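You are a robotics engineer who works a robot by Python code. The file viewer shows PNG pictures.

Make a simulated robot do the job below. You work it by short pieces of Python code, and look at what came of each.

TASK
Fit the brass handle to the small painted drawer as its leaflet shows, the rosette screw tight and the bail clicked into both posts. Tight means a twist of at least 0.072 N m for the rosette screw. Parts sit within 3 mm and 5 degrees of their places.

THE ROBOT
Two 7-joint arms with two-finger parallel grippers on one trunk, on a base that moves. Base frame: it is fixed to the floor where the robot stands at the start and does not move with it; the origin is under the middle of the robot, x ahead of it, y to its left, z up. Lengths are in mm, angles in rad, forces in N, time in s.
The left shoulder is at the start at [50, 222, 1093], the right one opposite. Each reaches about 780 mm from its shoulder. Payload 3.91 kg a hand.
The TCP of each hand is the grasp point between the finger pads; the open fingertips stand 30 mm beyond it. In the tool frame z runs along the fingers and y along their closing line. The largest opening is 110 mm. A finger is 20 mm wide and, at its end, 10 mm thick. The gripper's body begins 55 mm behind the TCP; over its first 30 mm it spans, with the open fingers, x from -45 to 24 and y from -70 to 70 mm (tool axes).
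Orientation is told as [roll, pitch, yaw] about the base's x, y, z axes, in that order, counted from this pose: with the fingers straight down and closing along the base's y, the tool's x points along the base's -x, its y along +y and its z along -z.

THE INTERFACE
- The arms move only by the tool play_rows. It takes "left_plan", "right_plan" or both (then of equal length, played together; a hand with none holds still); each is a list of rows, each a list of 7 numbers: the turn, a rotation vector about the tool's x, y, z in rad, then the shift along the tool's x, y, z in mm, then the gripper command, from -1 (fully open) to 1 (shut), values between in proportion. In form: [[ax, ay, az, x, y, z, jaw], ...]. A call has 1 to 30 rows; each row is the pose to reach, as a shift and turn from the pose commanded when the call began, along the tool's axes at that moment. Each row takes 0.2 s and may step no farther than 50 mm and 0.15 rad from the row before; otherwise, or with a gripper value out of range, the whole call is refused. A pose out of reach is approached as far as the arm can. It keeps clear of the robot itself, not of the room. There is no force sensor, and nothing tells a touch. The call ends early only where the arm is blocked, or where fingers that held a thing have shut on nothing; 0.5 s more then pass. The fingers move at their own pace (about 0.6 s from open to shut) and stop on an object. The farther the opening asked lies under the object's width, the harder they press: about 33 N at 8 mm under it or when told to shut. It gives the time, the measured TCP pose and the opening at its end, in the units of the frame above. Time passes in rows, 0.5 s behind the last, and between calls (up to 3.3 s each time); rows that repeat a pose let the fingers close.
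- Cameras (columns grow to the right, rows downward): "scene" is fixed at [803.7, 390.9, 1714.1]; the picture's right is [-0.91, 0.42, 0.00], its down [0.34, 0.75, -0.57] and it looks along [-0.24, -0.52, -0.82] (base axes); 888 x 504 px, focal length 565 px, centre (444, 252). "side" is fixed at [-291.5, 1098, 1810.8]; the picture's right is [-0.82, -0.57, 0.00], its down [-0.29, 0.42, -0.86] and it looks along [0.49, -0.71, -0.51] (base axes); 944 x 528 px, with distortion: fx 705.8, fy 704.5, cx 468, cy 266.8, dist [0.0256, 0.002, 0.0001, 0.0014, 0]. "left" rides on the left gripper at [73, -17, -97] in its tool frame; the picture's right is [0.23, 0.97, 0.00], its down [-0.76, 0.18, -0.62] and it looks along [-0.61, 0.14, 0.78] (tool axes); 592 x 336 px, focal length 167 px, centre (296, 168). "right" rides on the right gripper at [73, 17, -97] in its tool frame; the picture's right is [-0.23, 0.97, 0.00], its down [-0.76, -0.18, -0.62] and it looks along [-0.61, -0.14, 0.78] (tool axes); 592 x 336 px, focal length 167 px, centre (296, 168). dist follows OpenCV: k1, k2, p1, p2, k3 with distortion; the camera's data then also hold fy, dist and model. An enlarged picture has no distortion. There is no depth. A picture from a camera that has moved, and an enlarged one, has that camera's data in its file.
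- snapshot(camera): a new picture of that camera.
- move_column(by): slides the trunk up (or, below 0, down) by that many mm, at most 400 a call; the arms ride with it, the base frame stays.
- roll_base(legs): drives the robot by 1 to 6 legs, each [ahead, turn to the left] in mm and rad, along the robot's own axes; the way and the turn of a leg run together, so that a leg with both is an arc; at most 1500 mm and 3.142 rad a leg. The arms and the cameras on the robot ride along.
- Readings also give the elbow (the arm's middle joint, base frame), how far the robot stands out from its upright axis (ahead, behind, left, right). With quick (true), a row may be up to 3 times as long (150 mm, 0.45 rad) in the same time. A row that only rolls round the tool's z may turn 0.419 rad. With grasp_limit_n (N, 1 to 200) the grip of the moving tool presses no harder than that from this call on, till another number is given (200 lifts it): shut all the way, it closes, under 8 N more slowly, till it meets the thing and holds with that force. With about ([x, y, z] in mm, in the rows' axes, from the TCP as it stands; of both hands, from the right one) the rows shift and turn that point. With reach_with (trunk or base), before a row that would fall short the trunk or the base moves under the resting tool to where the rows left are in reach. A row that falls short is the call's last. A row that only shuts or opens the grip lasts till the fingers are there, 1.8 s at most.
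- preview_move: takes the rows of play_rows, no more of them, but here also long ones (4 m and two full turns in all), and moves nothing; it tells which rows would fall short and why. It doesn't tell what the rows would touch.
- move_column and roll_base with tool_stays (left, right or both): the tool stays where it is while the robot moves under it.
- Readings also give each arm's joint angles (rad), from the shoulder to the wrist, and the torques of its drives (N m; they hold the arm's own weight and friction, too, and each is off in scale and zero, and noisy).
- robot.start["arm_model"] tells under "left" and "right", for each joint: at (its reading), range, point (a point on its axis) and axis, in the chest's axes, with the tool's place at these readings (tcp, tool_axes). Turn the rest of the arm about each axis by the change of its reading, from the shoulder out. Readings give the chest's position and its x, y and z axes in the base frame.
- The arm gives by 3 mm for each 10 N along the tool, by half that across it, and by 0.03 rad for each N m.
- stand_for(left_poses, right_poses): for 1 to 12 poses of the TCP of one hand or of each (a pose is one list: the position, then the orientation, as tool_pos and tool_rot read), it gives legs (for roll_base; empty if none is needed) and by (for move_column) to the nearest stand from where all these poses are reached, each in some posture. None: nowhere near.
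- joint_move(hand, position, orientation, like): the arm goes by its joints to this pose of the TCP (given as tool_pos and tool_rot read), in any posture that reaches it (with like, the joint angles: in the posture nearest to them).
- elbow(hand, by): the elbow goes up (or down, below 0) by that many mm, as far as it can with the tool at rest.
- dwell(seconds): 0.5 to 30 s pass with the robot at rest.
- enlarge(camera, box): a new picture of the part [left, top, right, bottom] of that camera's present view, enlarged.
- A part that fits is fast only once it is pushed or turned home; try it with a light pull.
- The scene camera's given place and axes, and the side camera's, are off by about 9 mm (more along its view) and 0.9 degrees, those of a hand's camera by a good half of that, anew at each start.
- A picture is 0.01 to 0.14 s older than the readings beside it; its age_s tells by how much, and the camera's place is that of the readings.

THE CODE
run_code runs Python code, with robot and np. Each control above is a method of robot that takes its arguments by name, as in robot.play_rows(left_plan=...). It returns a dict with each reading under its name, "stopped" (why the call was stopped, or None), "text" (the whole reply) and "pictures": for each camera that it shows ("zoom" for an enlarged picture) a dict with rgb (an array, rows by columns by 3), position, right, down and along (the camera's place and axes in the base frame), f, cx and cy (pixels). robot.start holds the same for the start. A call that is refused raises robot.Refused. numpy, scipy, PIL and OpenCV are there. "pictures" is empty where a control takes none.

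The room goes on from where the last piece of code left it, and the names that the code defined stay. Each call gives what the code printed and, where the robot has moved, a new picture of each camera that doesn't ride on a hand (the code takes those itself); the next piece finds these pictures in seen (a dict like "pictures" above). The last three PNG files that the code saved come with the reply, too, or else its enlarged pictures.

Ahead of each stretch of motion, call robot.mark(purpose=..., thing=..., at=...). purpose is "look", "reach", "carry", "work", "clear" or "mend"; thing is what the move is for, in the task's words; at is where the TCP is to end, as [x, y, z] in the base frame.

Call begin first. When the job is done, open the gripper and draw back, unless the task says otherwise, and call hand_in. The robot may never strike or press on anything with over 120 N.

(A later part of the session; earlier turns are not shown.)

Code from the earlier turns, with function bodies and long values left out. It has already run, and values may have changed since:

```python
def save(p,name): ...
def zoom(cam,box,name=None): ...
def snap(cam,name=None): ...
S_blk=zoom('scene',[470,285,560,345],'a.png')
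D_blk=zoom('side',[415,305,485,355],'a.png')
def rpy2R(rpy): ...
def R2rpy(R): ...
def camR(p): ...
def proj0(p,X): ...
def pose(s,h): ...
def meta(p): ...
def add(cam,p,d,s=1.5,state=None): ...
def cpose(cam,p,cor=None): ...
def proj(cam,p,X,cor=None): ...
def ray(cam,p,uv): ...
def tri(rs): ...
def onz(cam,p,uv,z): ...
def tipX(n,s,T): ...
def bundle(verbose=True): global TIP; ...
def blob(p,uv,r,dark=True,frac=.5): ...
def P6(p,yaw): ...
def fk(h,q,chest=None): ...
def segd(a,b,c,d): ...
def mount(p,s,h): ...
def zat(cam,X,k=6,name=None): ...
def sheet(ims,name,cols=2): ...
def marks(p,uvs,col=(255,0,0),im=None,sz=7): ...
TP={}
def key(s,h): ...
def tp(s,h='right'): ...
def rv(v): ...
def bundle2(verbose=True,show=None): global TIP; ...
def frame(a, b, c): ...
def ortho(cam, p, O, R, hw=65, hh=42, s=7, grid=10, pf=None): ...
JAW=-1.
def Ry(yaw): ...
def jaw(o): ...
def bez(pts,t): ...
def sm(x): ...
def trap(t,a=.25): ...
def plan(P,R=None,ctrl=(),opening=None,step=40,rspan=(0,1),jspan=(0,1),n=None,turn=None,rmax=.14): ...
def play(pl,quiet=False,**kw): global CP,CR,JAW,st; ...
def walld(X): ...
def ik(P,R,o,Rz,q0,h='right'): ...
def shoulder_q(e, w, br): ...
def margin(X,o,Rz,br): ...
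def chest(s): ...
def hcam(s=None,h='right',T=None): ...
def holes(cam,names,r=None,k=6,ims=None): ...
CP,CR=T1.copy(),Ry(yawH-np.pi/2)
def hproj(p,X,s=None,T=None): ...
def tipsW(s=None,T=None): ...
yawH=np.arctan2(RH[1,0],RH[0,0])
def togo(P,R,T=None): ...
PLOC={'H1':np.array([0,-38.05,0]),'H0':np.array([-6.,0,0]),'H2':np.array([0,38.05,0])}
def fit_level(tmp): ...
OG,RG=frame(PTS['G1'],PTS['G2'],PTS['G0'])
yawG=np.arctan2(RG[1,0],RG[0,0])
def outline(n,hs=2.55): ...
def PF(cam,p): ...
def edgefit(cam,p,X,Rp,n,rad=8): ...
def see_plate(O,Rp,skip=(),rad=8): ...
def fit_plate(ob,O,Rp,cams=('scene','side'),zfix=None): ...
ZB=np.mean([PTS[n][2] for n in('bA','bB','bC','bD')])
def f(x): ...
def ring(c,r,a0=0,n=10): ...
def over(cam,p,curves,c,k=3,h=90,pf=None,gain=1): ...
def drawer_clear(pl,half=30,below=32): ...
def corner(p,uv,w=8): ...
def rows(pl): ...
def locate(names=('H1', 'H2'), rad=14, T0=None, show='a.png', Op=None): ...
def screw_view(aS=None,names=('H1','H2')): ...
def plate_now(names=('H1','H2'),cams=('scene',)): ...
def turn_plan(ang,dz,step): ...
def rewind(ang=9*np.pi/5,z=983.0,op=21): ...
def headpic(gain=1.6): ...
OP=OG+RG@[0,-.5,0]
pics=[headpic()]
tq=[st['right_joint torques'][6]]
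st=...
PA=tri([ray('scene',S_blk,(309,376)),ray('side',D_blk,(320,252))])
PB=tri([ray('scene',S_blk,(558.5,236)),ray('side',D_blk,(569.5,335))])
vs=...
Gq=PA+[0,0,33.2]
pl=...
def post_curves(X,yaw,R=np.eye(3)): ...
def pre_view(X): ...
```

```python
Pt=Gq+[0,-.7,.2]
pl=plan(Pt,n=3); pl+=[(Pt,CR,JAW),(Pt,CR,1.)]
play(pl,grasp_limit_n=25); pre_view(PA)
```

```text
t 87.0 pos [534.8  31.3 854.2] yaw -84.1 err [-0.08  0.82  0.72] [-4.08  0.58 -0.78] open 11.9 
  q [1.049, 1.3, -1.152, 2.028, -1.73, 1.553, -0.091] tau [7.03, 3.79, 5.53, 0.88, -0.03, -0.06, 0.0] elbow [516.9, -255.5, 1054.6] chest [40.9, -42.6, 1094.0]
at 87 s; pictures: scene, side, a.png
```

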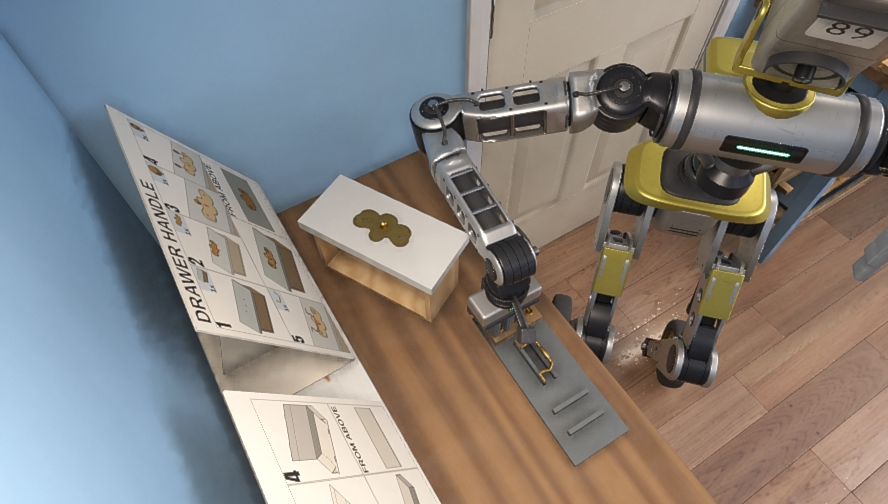

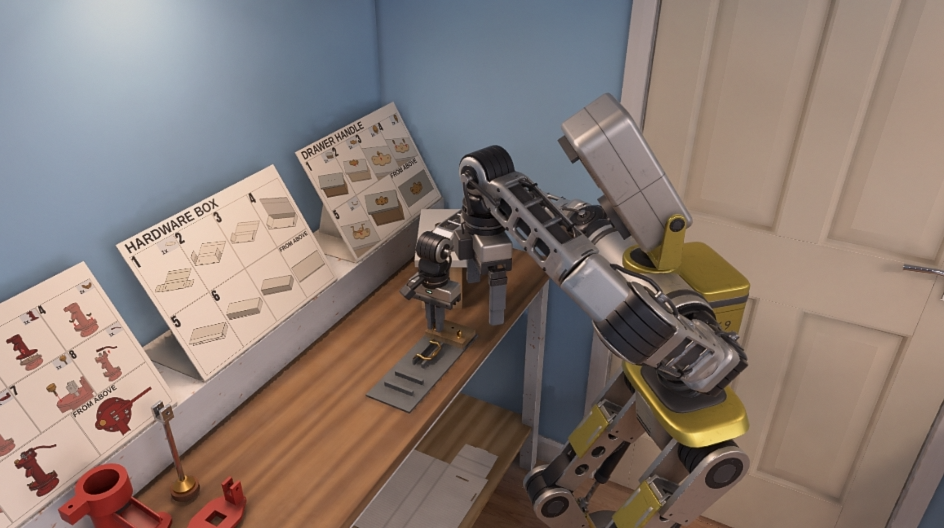

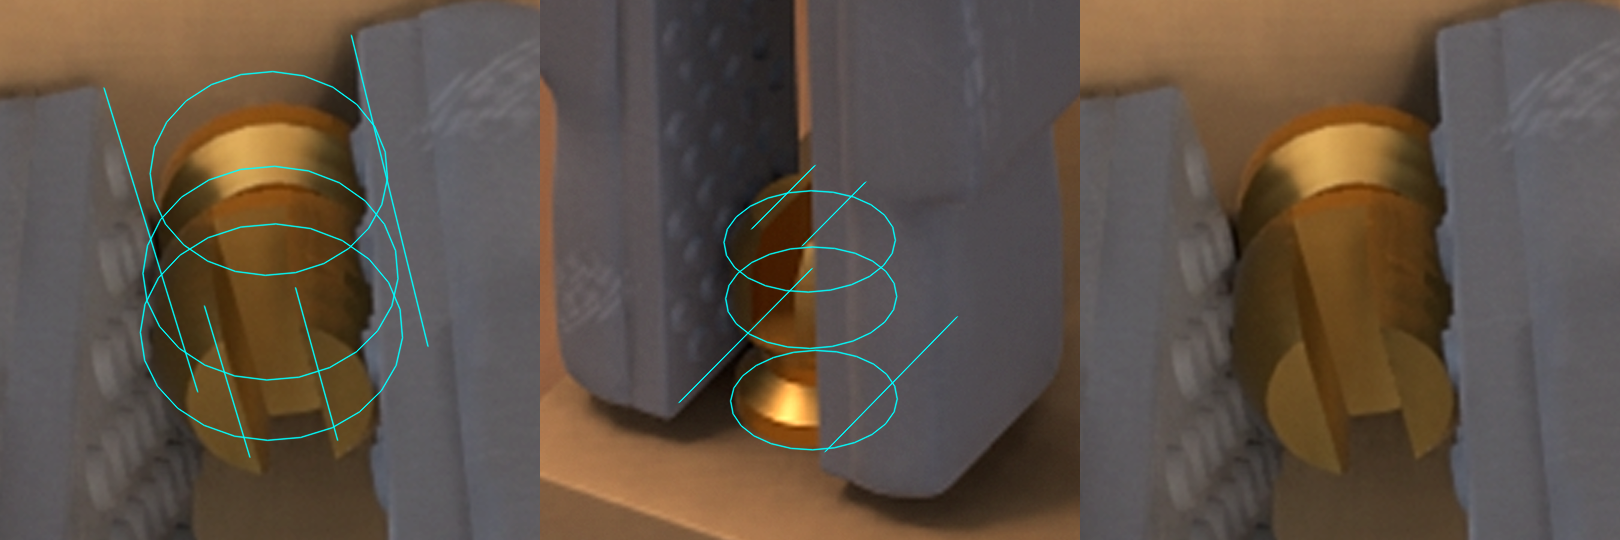

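```python
QO=np.array([-.6,.1,32.7])
def carry_post(n):
    global Hn
    Hn=OP+RG@PLOC[n]; Rt=Ry(yawG-np.pi/2); Pt=Hn+[0,0,HOV]-Rt@QO
    pl=plan(Pt,Rt,ctrl=[CP+[0,0,70],CP+[0,0,130],CP+[-20,25,200],[600,-70,1055],Pt+[0,0,55]],rspan=(.2,.9),step=38)
    pl=[(CP+[0,0,2],CR,JAW)]+pl
    print(len(pl),drawer_clear(pl,20,48),pl[2][0]-CP,robot.preview_move(right_plan=rows(pl))['text'])
    robot.mark(purpose='carry',thing='post',at=list(map(float,Pt-[0,0,HOV])))
    play(pl)
HOV=19; carry_post('H1')
def sq(X,h=2.55): return X+np.array([[h,h,0],[h,-h,0],[-h,-h,0],[-h,h,0],[h,h,0]])@RG.T
def post_view(names,QL=10):
    if names: T,vs=locate(names)
    else: T=(CP,CR); TP[key(st,'right')]=T
    X=T[0]+T[1]@QO; print('base from hole, drawer axes',RG.T@(X-Hn))
    cur=post_curves(X,R2rpy(T[1])[2]+np.pi/2)+[sq(Hn),sq(X-[0,0,QL],2)]
    h1=zat('right',X); s2=zat('side',X,18); s1=zat('scene',X,18)
    sheet([over(c,p,cu,X+[0,0,dz],2.5,100,gain=1.4) for cu in(cur,[]) for c,p,dz in(('right',h1,2),('side',s2,0),('scene',s1,0))],'a.png',3); return T
T=post_view(('H1','H2'))
```

```text
17 38.64141183628561 [-0.03  0.03 18.05] right hand would fall short: row 11, 12, 13, 14, 15, 16, 17 (row 11: joint 6 at its end (1 is at the shoulder); short by 8.0 mm and 0.017 rad; another posture of the arm reaches the last pose; with reach_with the robot looks for a place from which the rows are in reach)
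t 90.0 pos [ 614.2  -91.  1040.3] yaw -65.3 err [-71.06 109.54  39.45] [   0.75    2.73 -172.65] open 11.9 
  q [1.41, 1.552, -0.955, 1.787, -1.466, 2.016, -0.862] tau [5.48, 1.65, 5.15, -0.07, -0.06, -0.13, 0.03] elbow [486.5, -314.8, 1105.0] chest [41.1, -41.2, 1097.6]
tool by sight [ 645.24 -133.03 1037.43] minus command [-40.02  67.51  36.57] res [ 10.96 -20.87  -5.79  22.57]
base from hole, drawer axes [ 5.31 78.41 55.57]
at 90 s; pictures: scene, side, a.png
```

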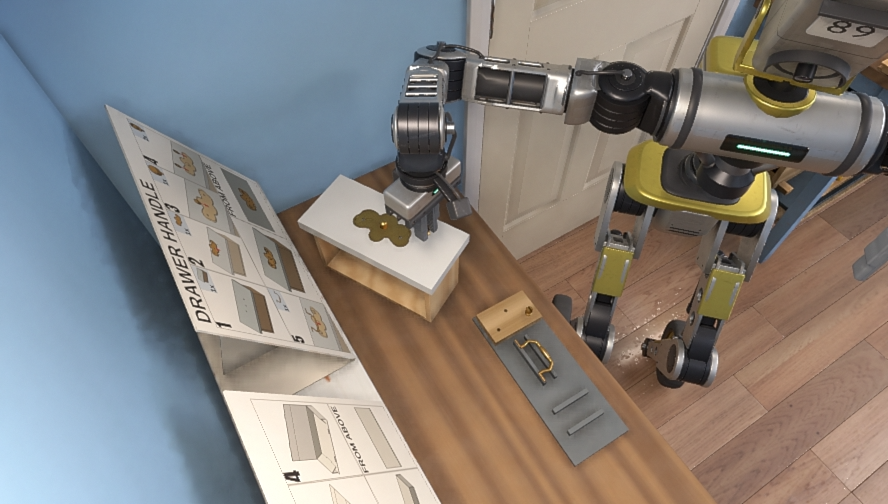

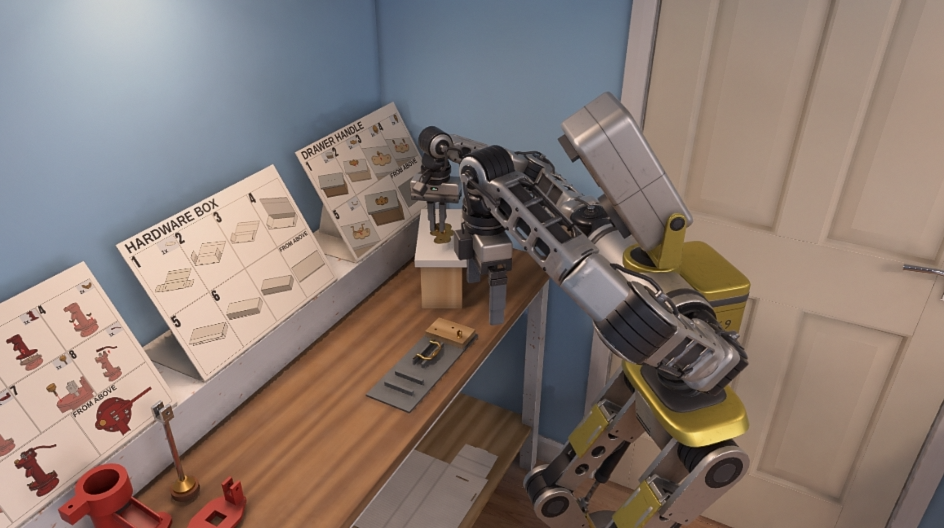

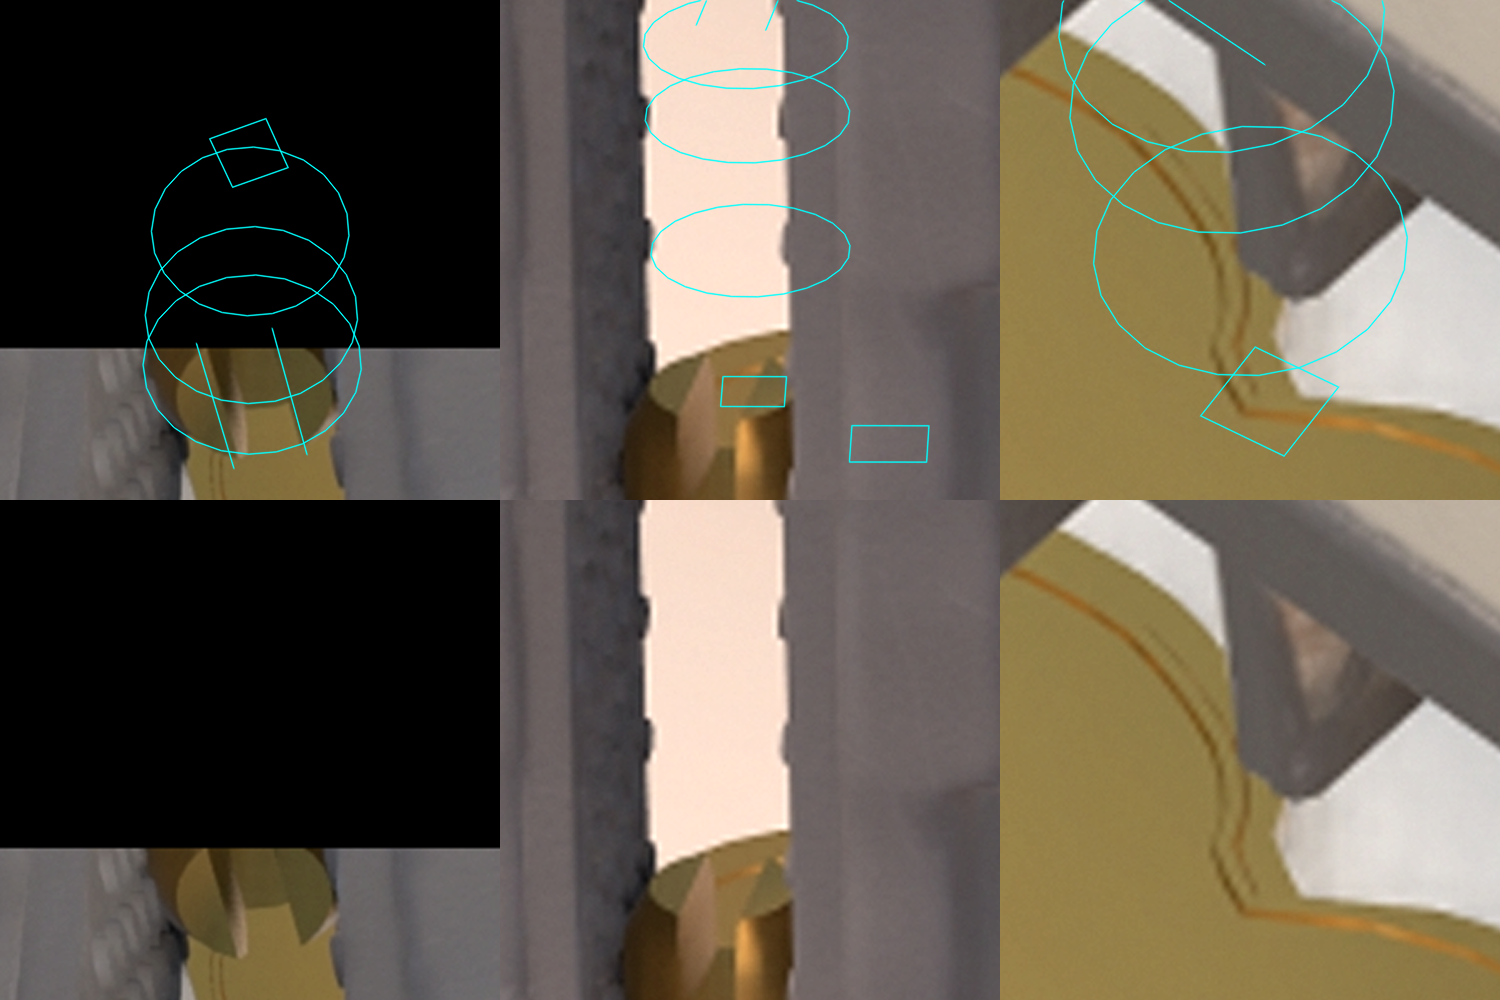

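```python
print(st['text']); TP.pop(key(st,'right'))
CP,CR=pose(st,'right')
T=post_view(None)
```

```text
time_s: 90.0
left_tool_pos: [208.6, 325.3, 1221.8]
left_tool_rot: [0.0, -0.001, 0.884]
left_opening: 110.2
left_joint angles: [2.29, 0.421, -1.525, 1.368, 2.192, -2.0, 1.105]
left_joint torques: [10.39, 0.33, 4.06, -2.66, -0.07, 0.06, 0.01]
left_elbow: [-43.7, 364.6, 1279.4]
right_tool_pos: [614.2, -91.0, 1040.3]
right_tool_rot: [-0.002, 0.002, -1.139]
right_opening: 11.9
right_joint angles: [1.41, 1.552, -0.955, 1.787, -1.466, 2.016, -0.862]
right_joint torques: [5.48, 1.65, 5.15, -0.07, -0.06, -0.13, 0.03]
right_elbow: [486.5, -314.8, 1105.0]
right hand out of reach, approached as far as the arm can: row 11 (row 11: joint 6 at its end (1 is at the shoulder); short by 5.0 mm and 0.0 rad)
right joints allow a turn about the tool's z of: [3.84, -2.094]
trunk travel left (down, up): [-335.0, 147.0]
robot x, y, heading: [42.2, -40.1, 0.883]
stands out: [436.0, 293.0, 389.0, 573.0]
chest position: [41.1, -41.2, 1097.6]
chest axes: [[0.6368, 0.771, 0.0001], [-0.771, 0.6368, 0.0], [-0.0001, 0.0, 1.0]]
base from hole, drawer axes [  3.63 130.58  58.45]
at 90 s; pictures: a.png
```

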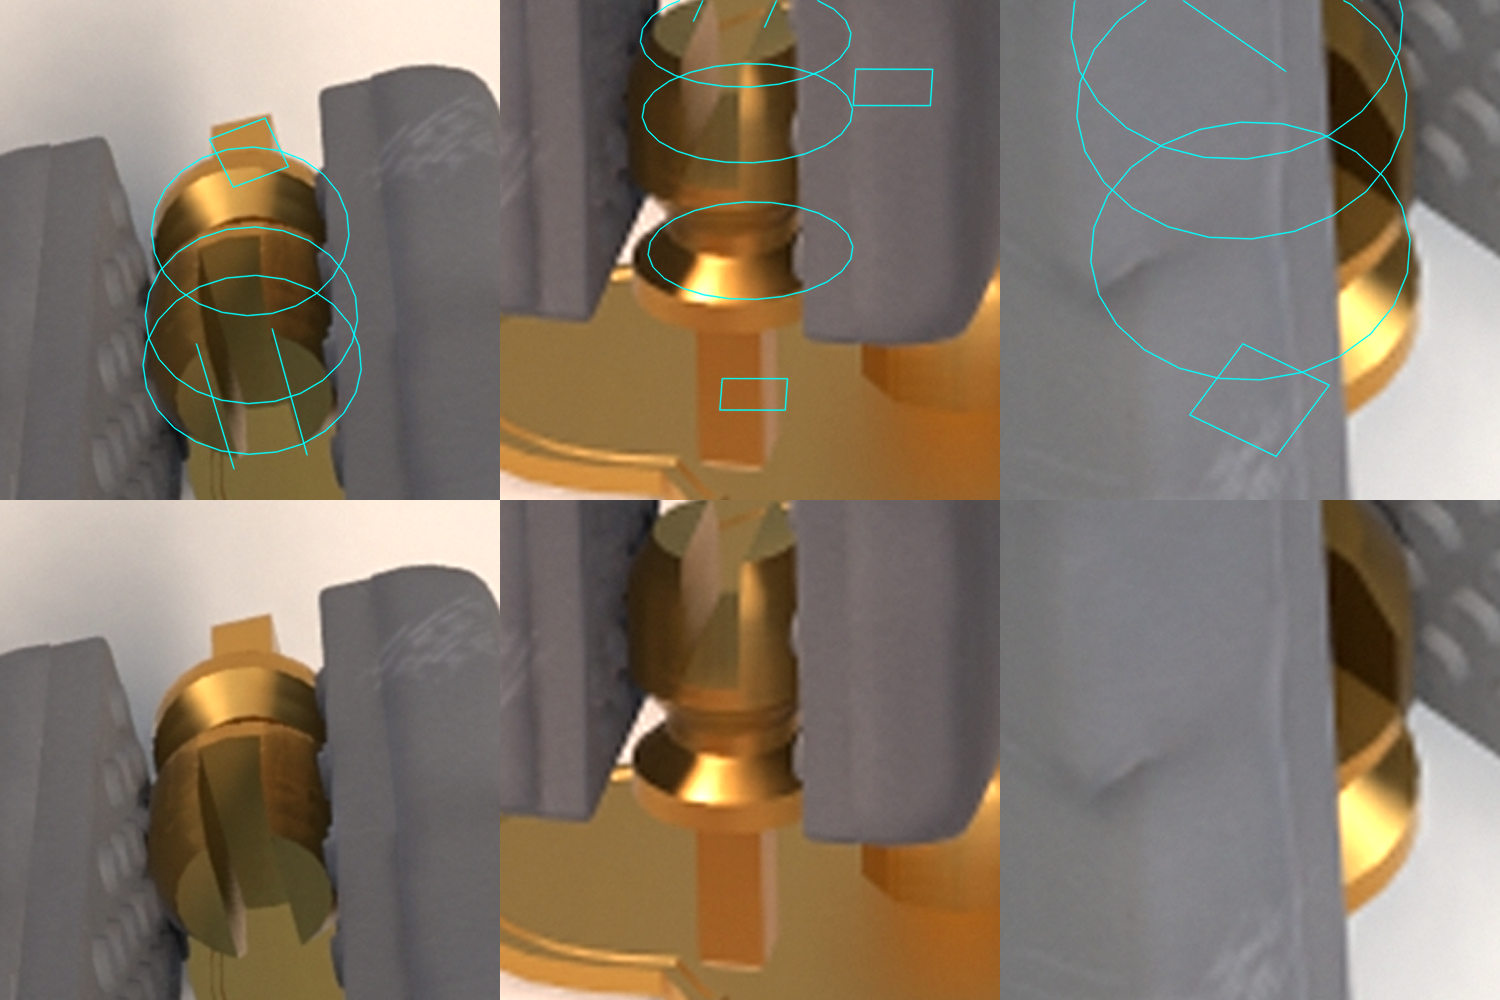

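```python
QL=11.9; QO=np.array([-.85,.1,32.8]); HOV=16.5
def ok(pl):
    t=robot.preview_move(right_plan=rows(pl))['text']; print(t); return t.startswith('every')
Rt=Ry(yawG-np.pi/2); Pt=Hn+[0,0,HOV]-Rt@QO
pl=plan(Pt,Rt,ctrl=[[660,-162,1030],Pt+[0,0,30]],step=36,rspan=(0,.8)); print(np.array([p for p,_,_ in pl]).round())
if ok(pl):
    play(pl); T=post_view(('H1','H2'),QL)
```

```text
[[ 620. -100. 1039.]
 [ 636. -125. 1036.]
 [ 653. -152. 1031.]
 [ 671. -178. 1025.]
 [ 684. -198. 1009.]
 [ 685. -200.  998.]]
every row is in reach
t 91.6 pos [ 682.7 -200.4  999.4] yaw -55.7 err [-2.42 -0.06  0.95] [-3.04 -0.87 -6.65] open 11.9 
  q [1.433, 1.737, -1.15, 1.52, -1.564, 1.857, -1.499] tau [3.55, 2.35, 5.75, 0.37, 0.07, -0.04, 0.07] elbow [454.7, -357.4, 1106.1] chest [41.2, -41.2, 1097.6]
tool by sight [ 682.68 -200.34  998.99] minus command [-2.44 -0.    0.54] res [ 0.65 -0.29 -0.47  0.18]
base from hole, drawer axes [-2.05  1.29 17.04]
at 92 s; pictures: scene, side, a.png
```

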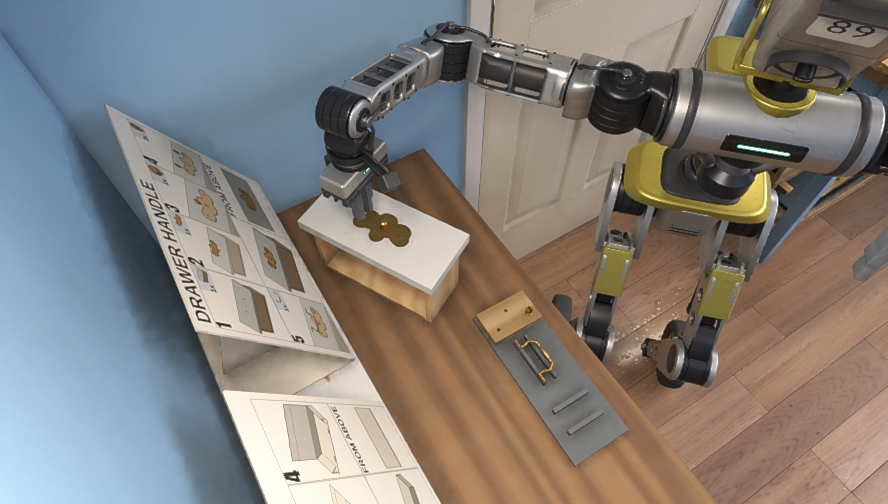

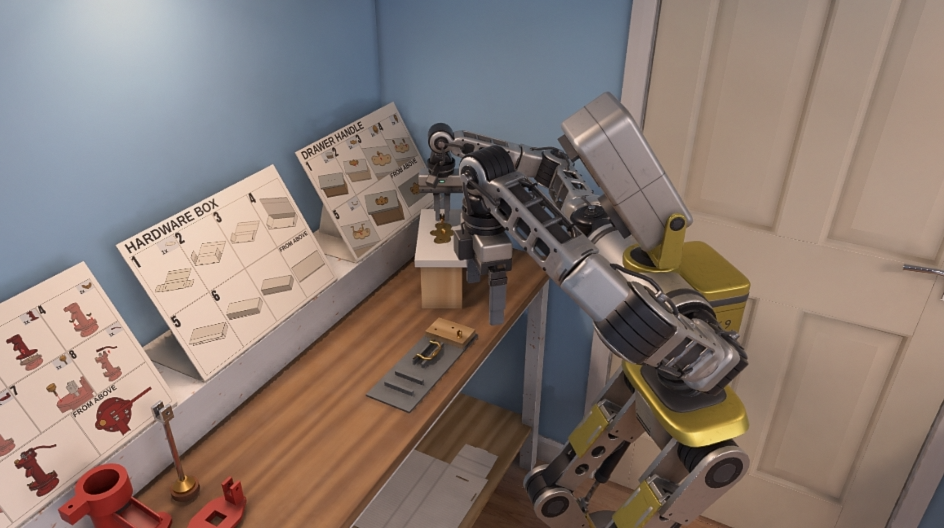

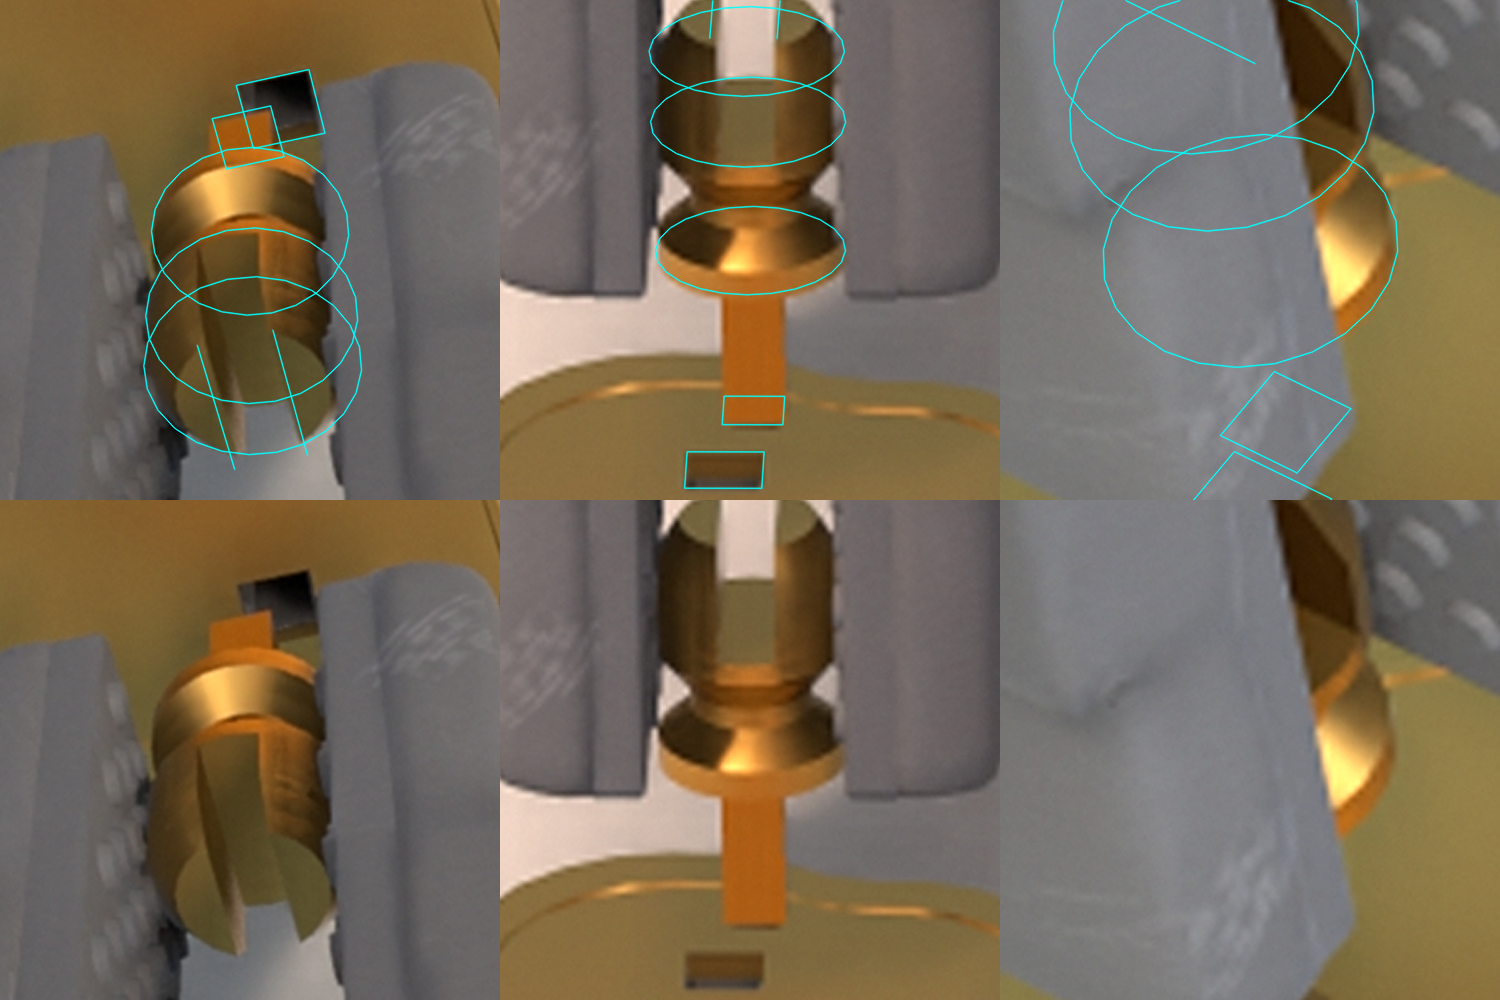

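```python
CP=T[0].copy(); CR=rv([-.002,0,-.004])@CR; QO=np.array([-1.1,.0,32.8])
play(plan(CP+RG@[2.1,-1.0,-4.0],Ry(yawG-np.pi/2),n=3)); T=post_view(('H2',),QL)
```

```text
t 92.5 pos [ 683.7 -198.   995.7] yaw -55.2 err [-1.27  1.97  0.71] [-0.82 -0.57  3.35] open 11.9 
  q [1.426, 1.731, -1.155, 1.513, -1.564, 1.845, -1.51] tau [3.18, 2.6, 5.7, 0.27, 0.09, -0.08, -0.02] elbow [453.0, -356.0, 1106.6] chest [41.2, -41.2, 1097.6]
tool by sight [ 684.94 -198.95  995.72] minus command [-0.04  1.02  0.73] res [0.07 0.1 ]
base from hole, drawer axes [ 0.55  0.95 13.77]
at 93 s; pictures: scene, side, a.png
```

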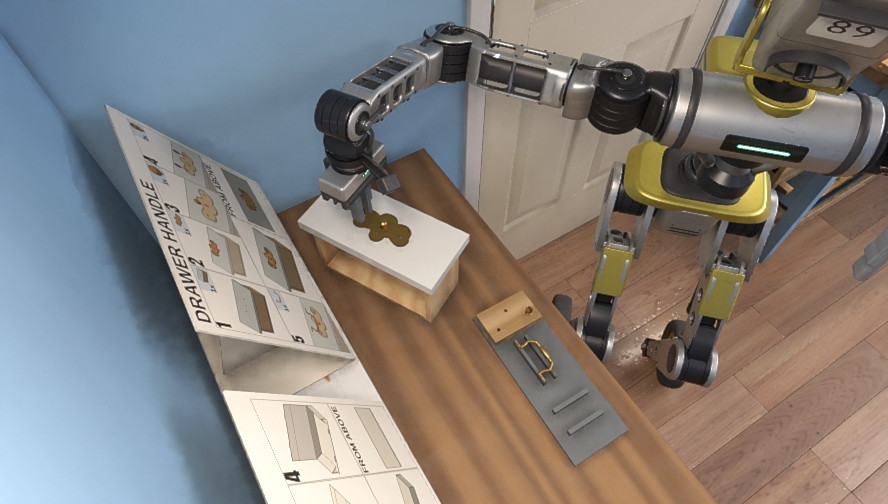

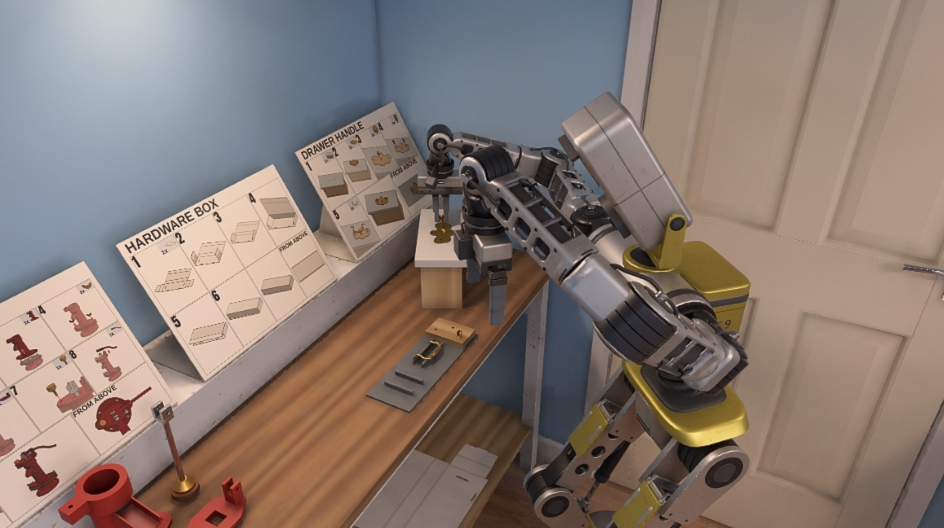

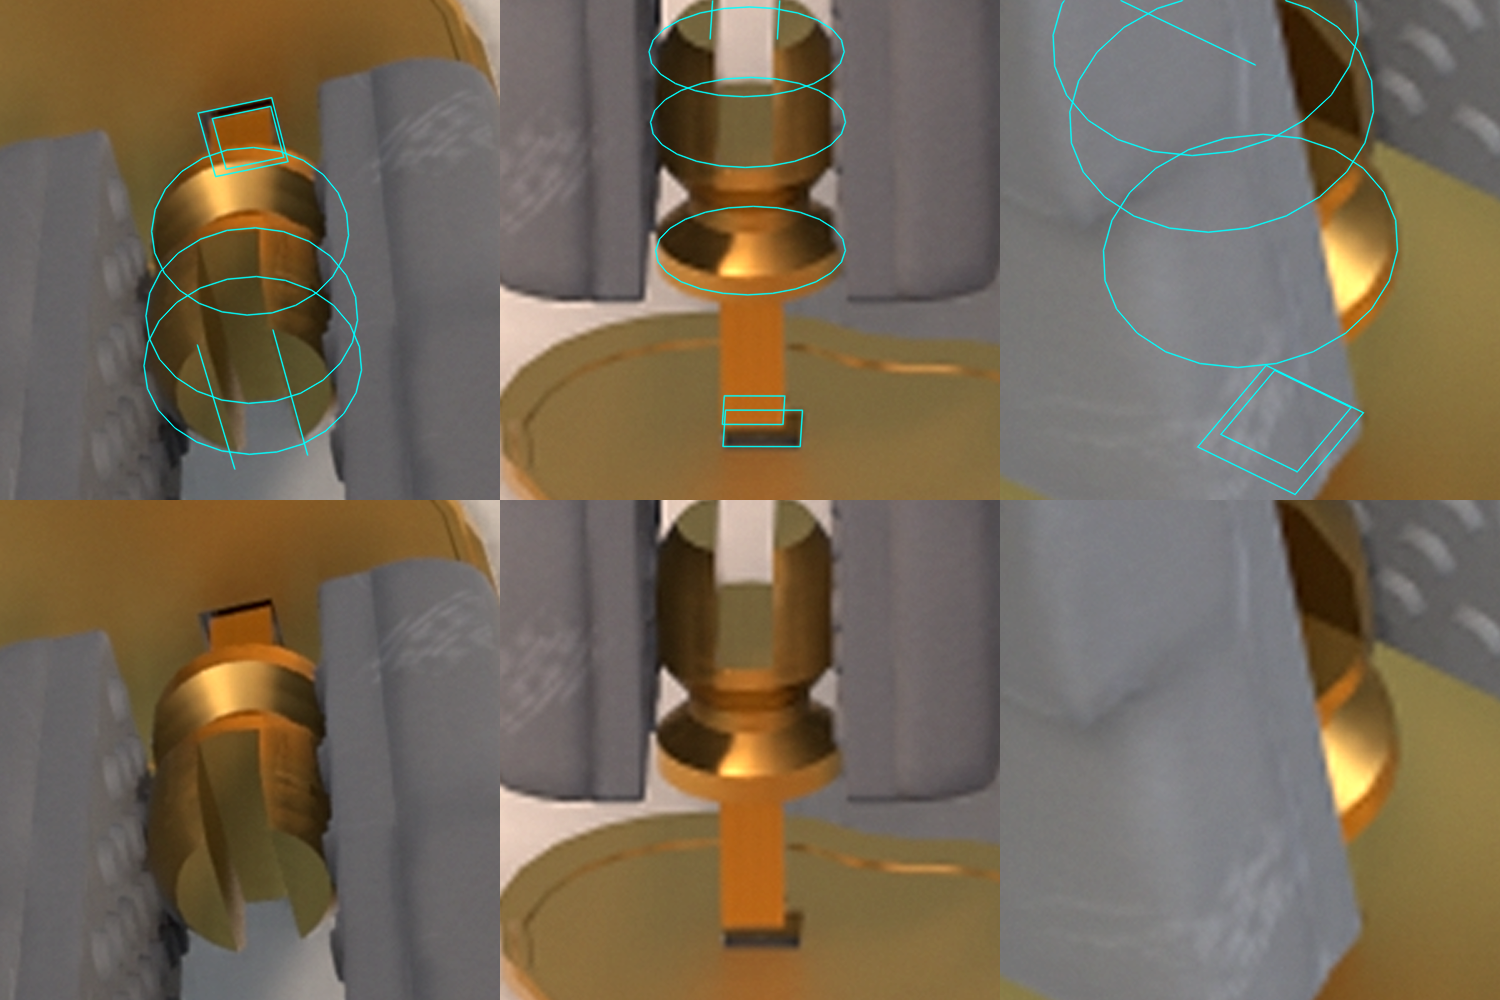

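```python
robot.mark(purpose='work',thing='post',at=list(map(float,Hn+[0,0,32.8])))
d=RG@[-.65,-.9,0]
play([(CP+d+[0,0,-z],CR,JAW) for z in(.2,.8,2,3.4,4.8)]); T=post_view(('H2',),QL)
```

```text
t 93.9 pos [ 685.7 -200.9  992.5] yaw -55.2 err [0.75 0.18 2.31] [-2.47 -1.71  2.35] open 11.9 
  q [1.419, 1.735, -1.164, 1.515, -1.562, 1.829, -1.51] tau [2.99, 2.04, 5.16, 0.69, 0.14, -0.01, -0.03] elbow [451.4, -360.0, 1107.7] chest [41.0, -41.2, 1097.6]
tool by sight [ 685.1  -199.44  992.38] minus command [0.15 1.64 2.18] res [-0.   -0.12]
base from hole, drawer axes [ 0.4   0.41 10.43]
at 94 s; pictures: scene, side, a.png
```

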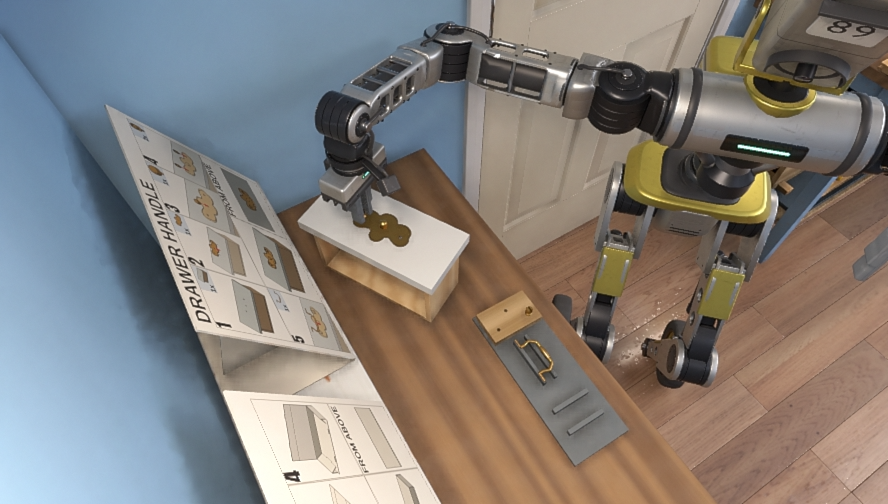

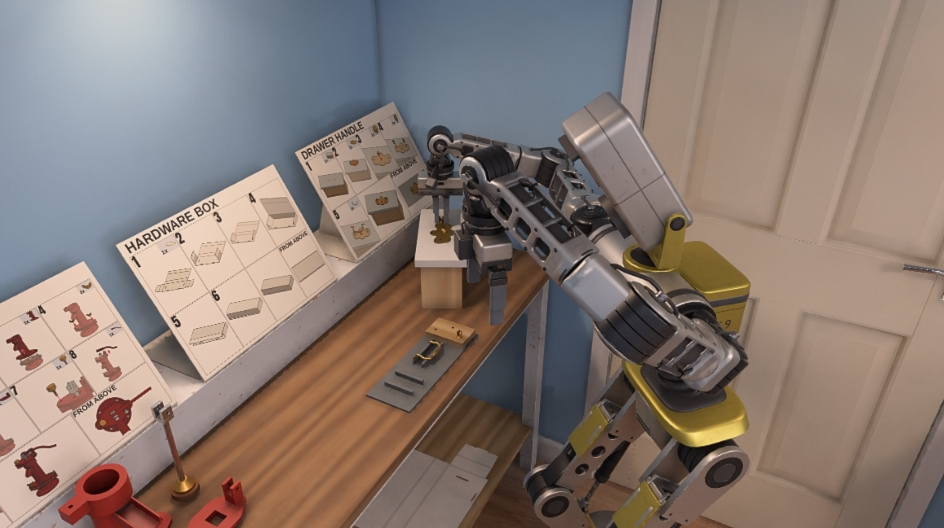

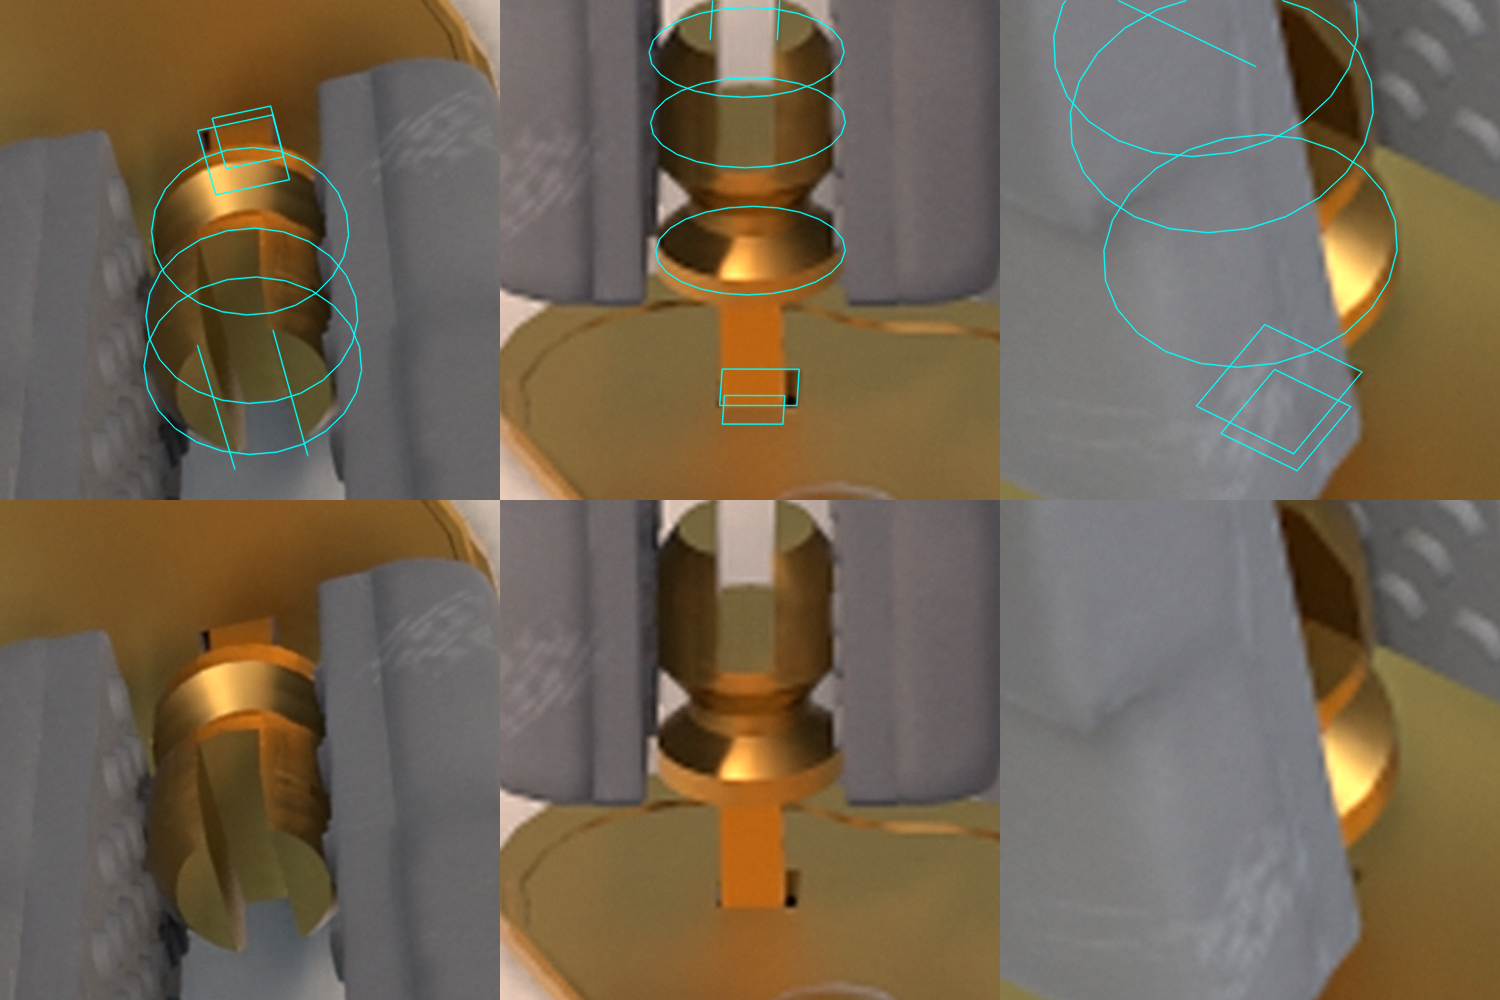

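```python
d=RG@[-.5,-.45,0]
play([(CP+d+[0,0,-z],CR,JAW) for z in(-.6,-.6,0,1)]); T=post_view(('H2',),QL)
```

```text
t 95.2 pos [ 685.1 -200.4  988.8] yaw -55.2 err [ 0.31  1.33 -0.39] [-2.47 -1.71  3.35] open 11.9 
  q [1.414, 1.738, -1.171, 1.518, -1.559, 1.819, -1.511] tau [3.06, 2.39, 5.45, 0.38, 0.26, -0.17, -0.06] elbow [450.6, -357.0, 1110.1] chest [41.1, -41.3, 1097.6]
tool by sight [ 685.08 -199.96  988.75] minus command [ 0.28  1.77 -0.44] res [ 0.01 -0.03]
base from hole, drawer axes [ 0.09 -0.01  6.8 ]
at 95 s; pictures: scene, side, a.png
```

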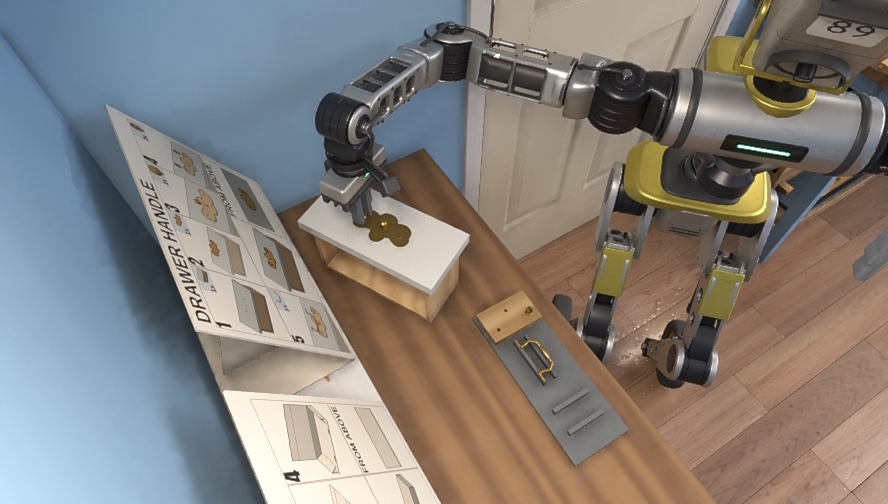

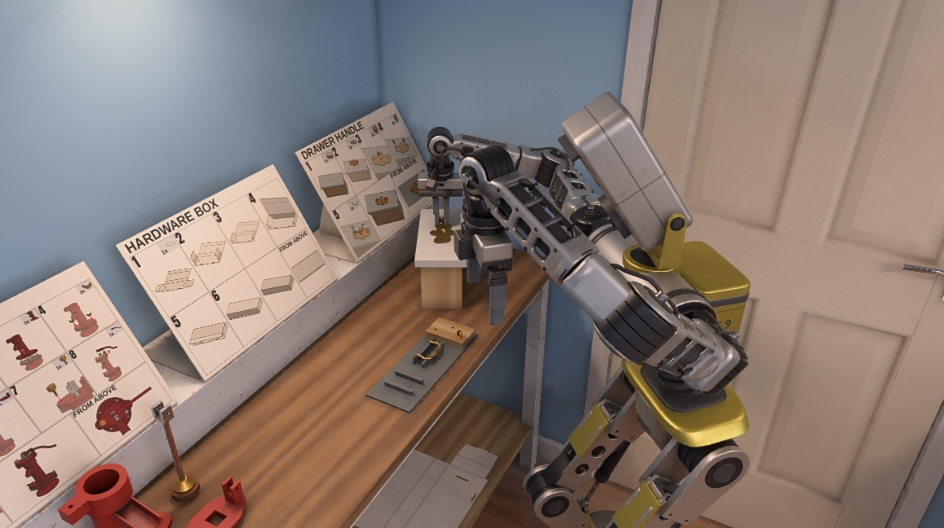

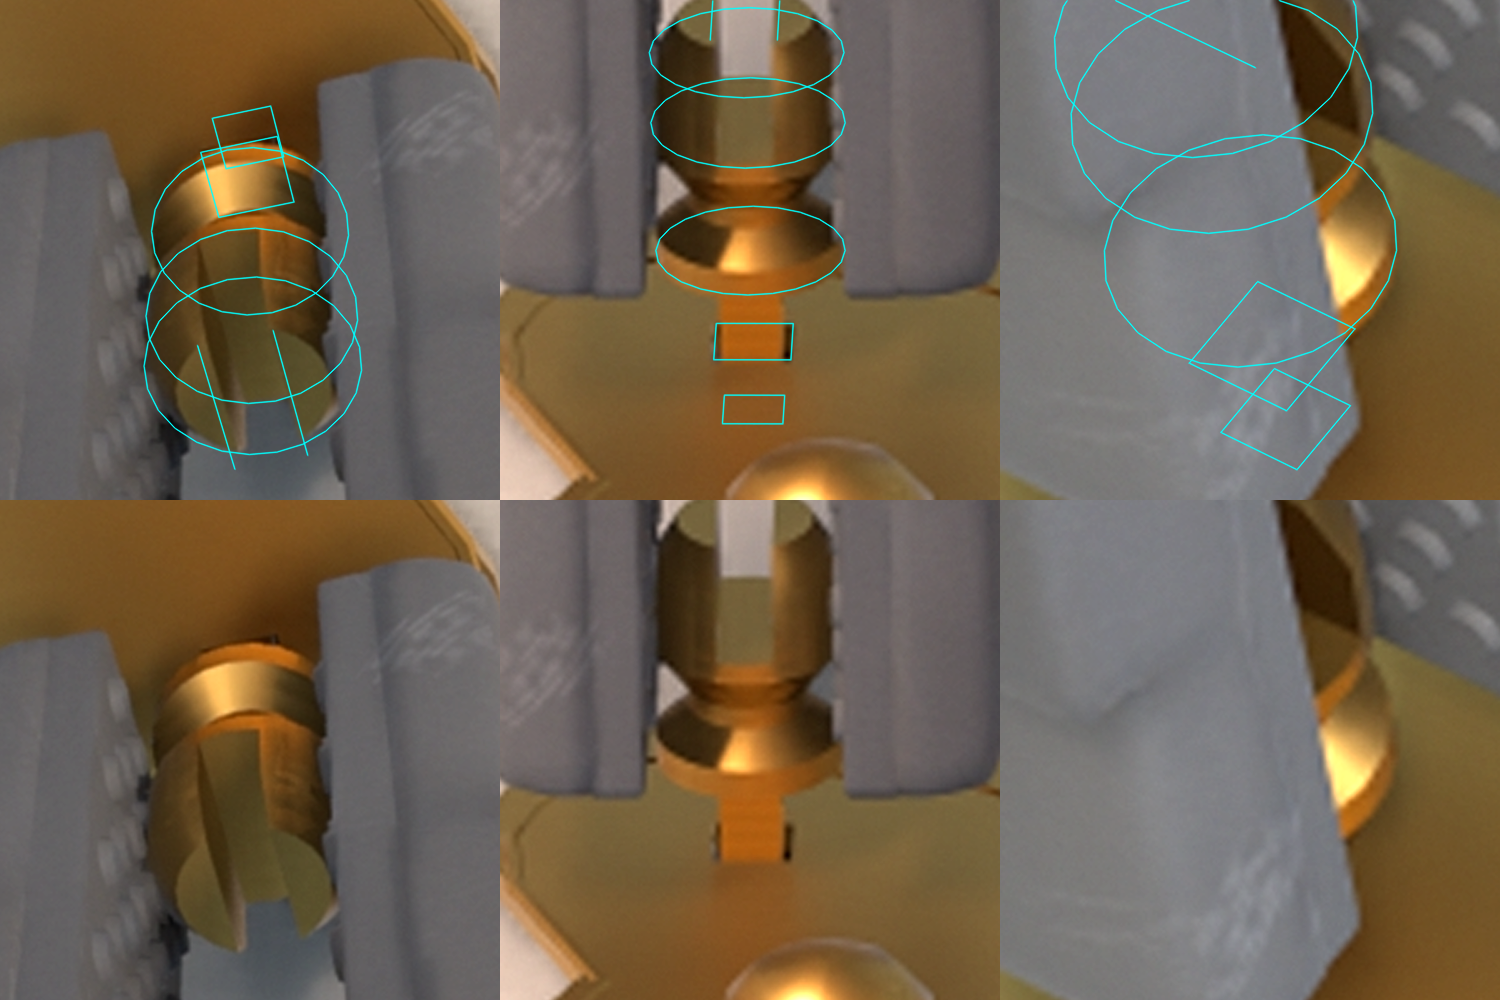

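```python
play(plan(CP+RG@[.3,.4,-13.2],n=6),grasp_limit_n=33); T=post_view(('H2',),QL)
```

```text
t 96.5 pos [ 685.6 -199.4  983. ] yaw -55.3 err [0.79 1.83 7.01] [ 2.91 -7.72  1.36] open 11.9 
  q [1.401, 1.749, -1.187, 1.527, -1.552, 1.784, -1.511] tau [0.13, 1.27, 1.76, 0.58, 0.42, -0.14, -0.01] elbow [449.7, -358.1, 1111.0] chest [40.0, -41.5, 1095.4]
tool by sight [ 684.83 -200.36  983.16] minus command [0.02 0.87 7.17] res [-0.09  0.05]
base from hole, drawer axes [-0.09 -0.17  1.21]
at 97 s; pictures: scene, side, a.png
```

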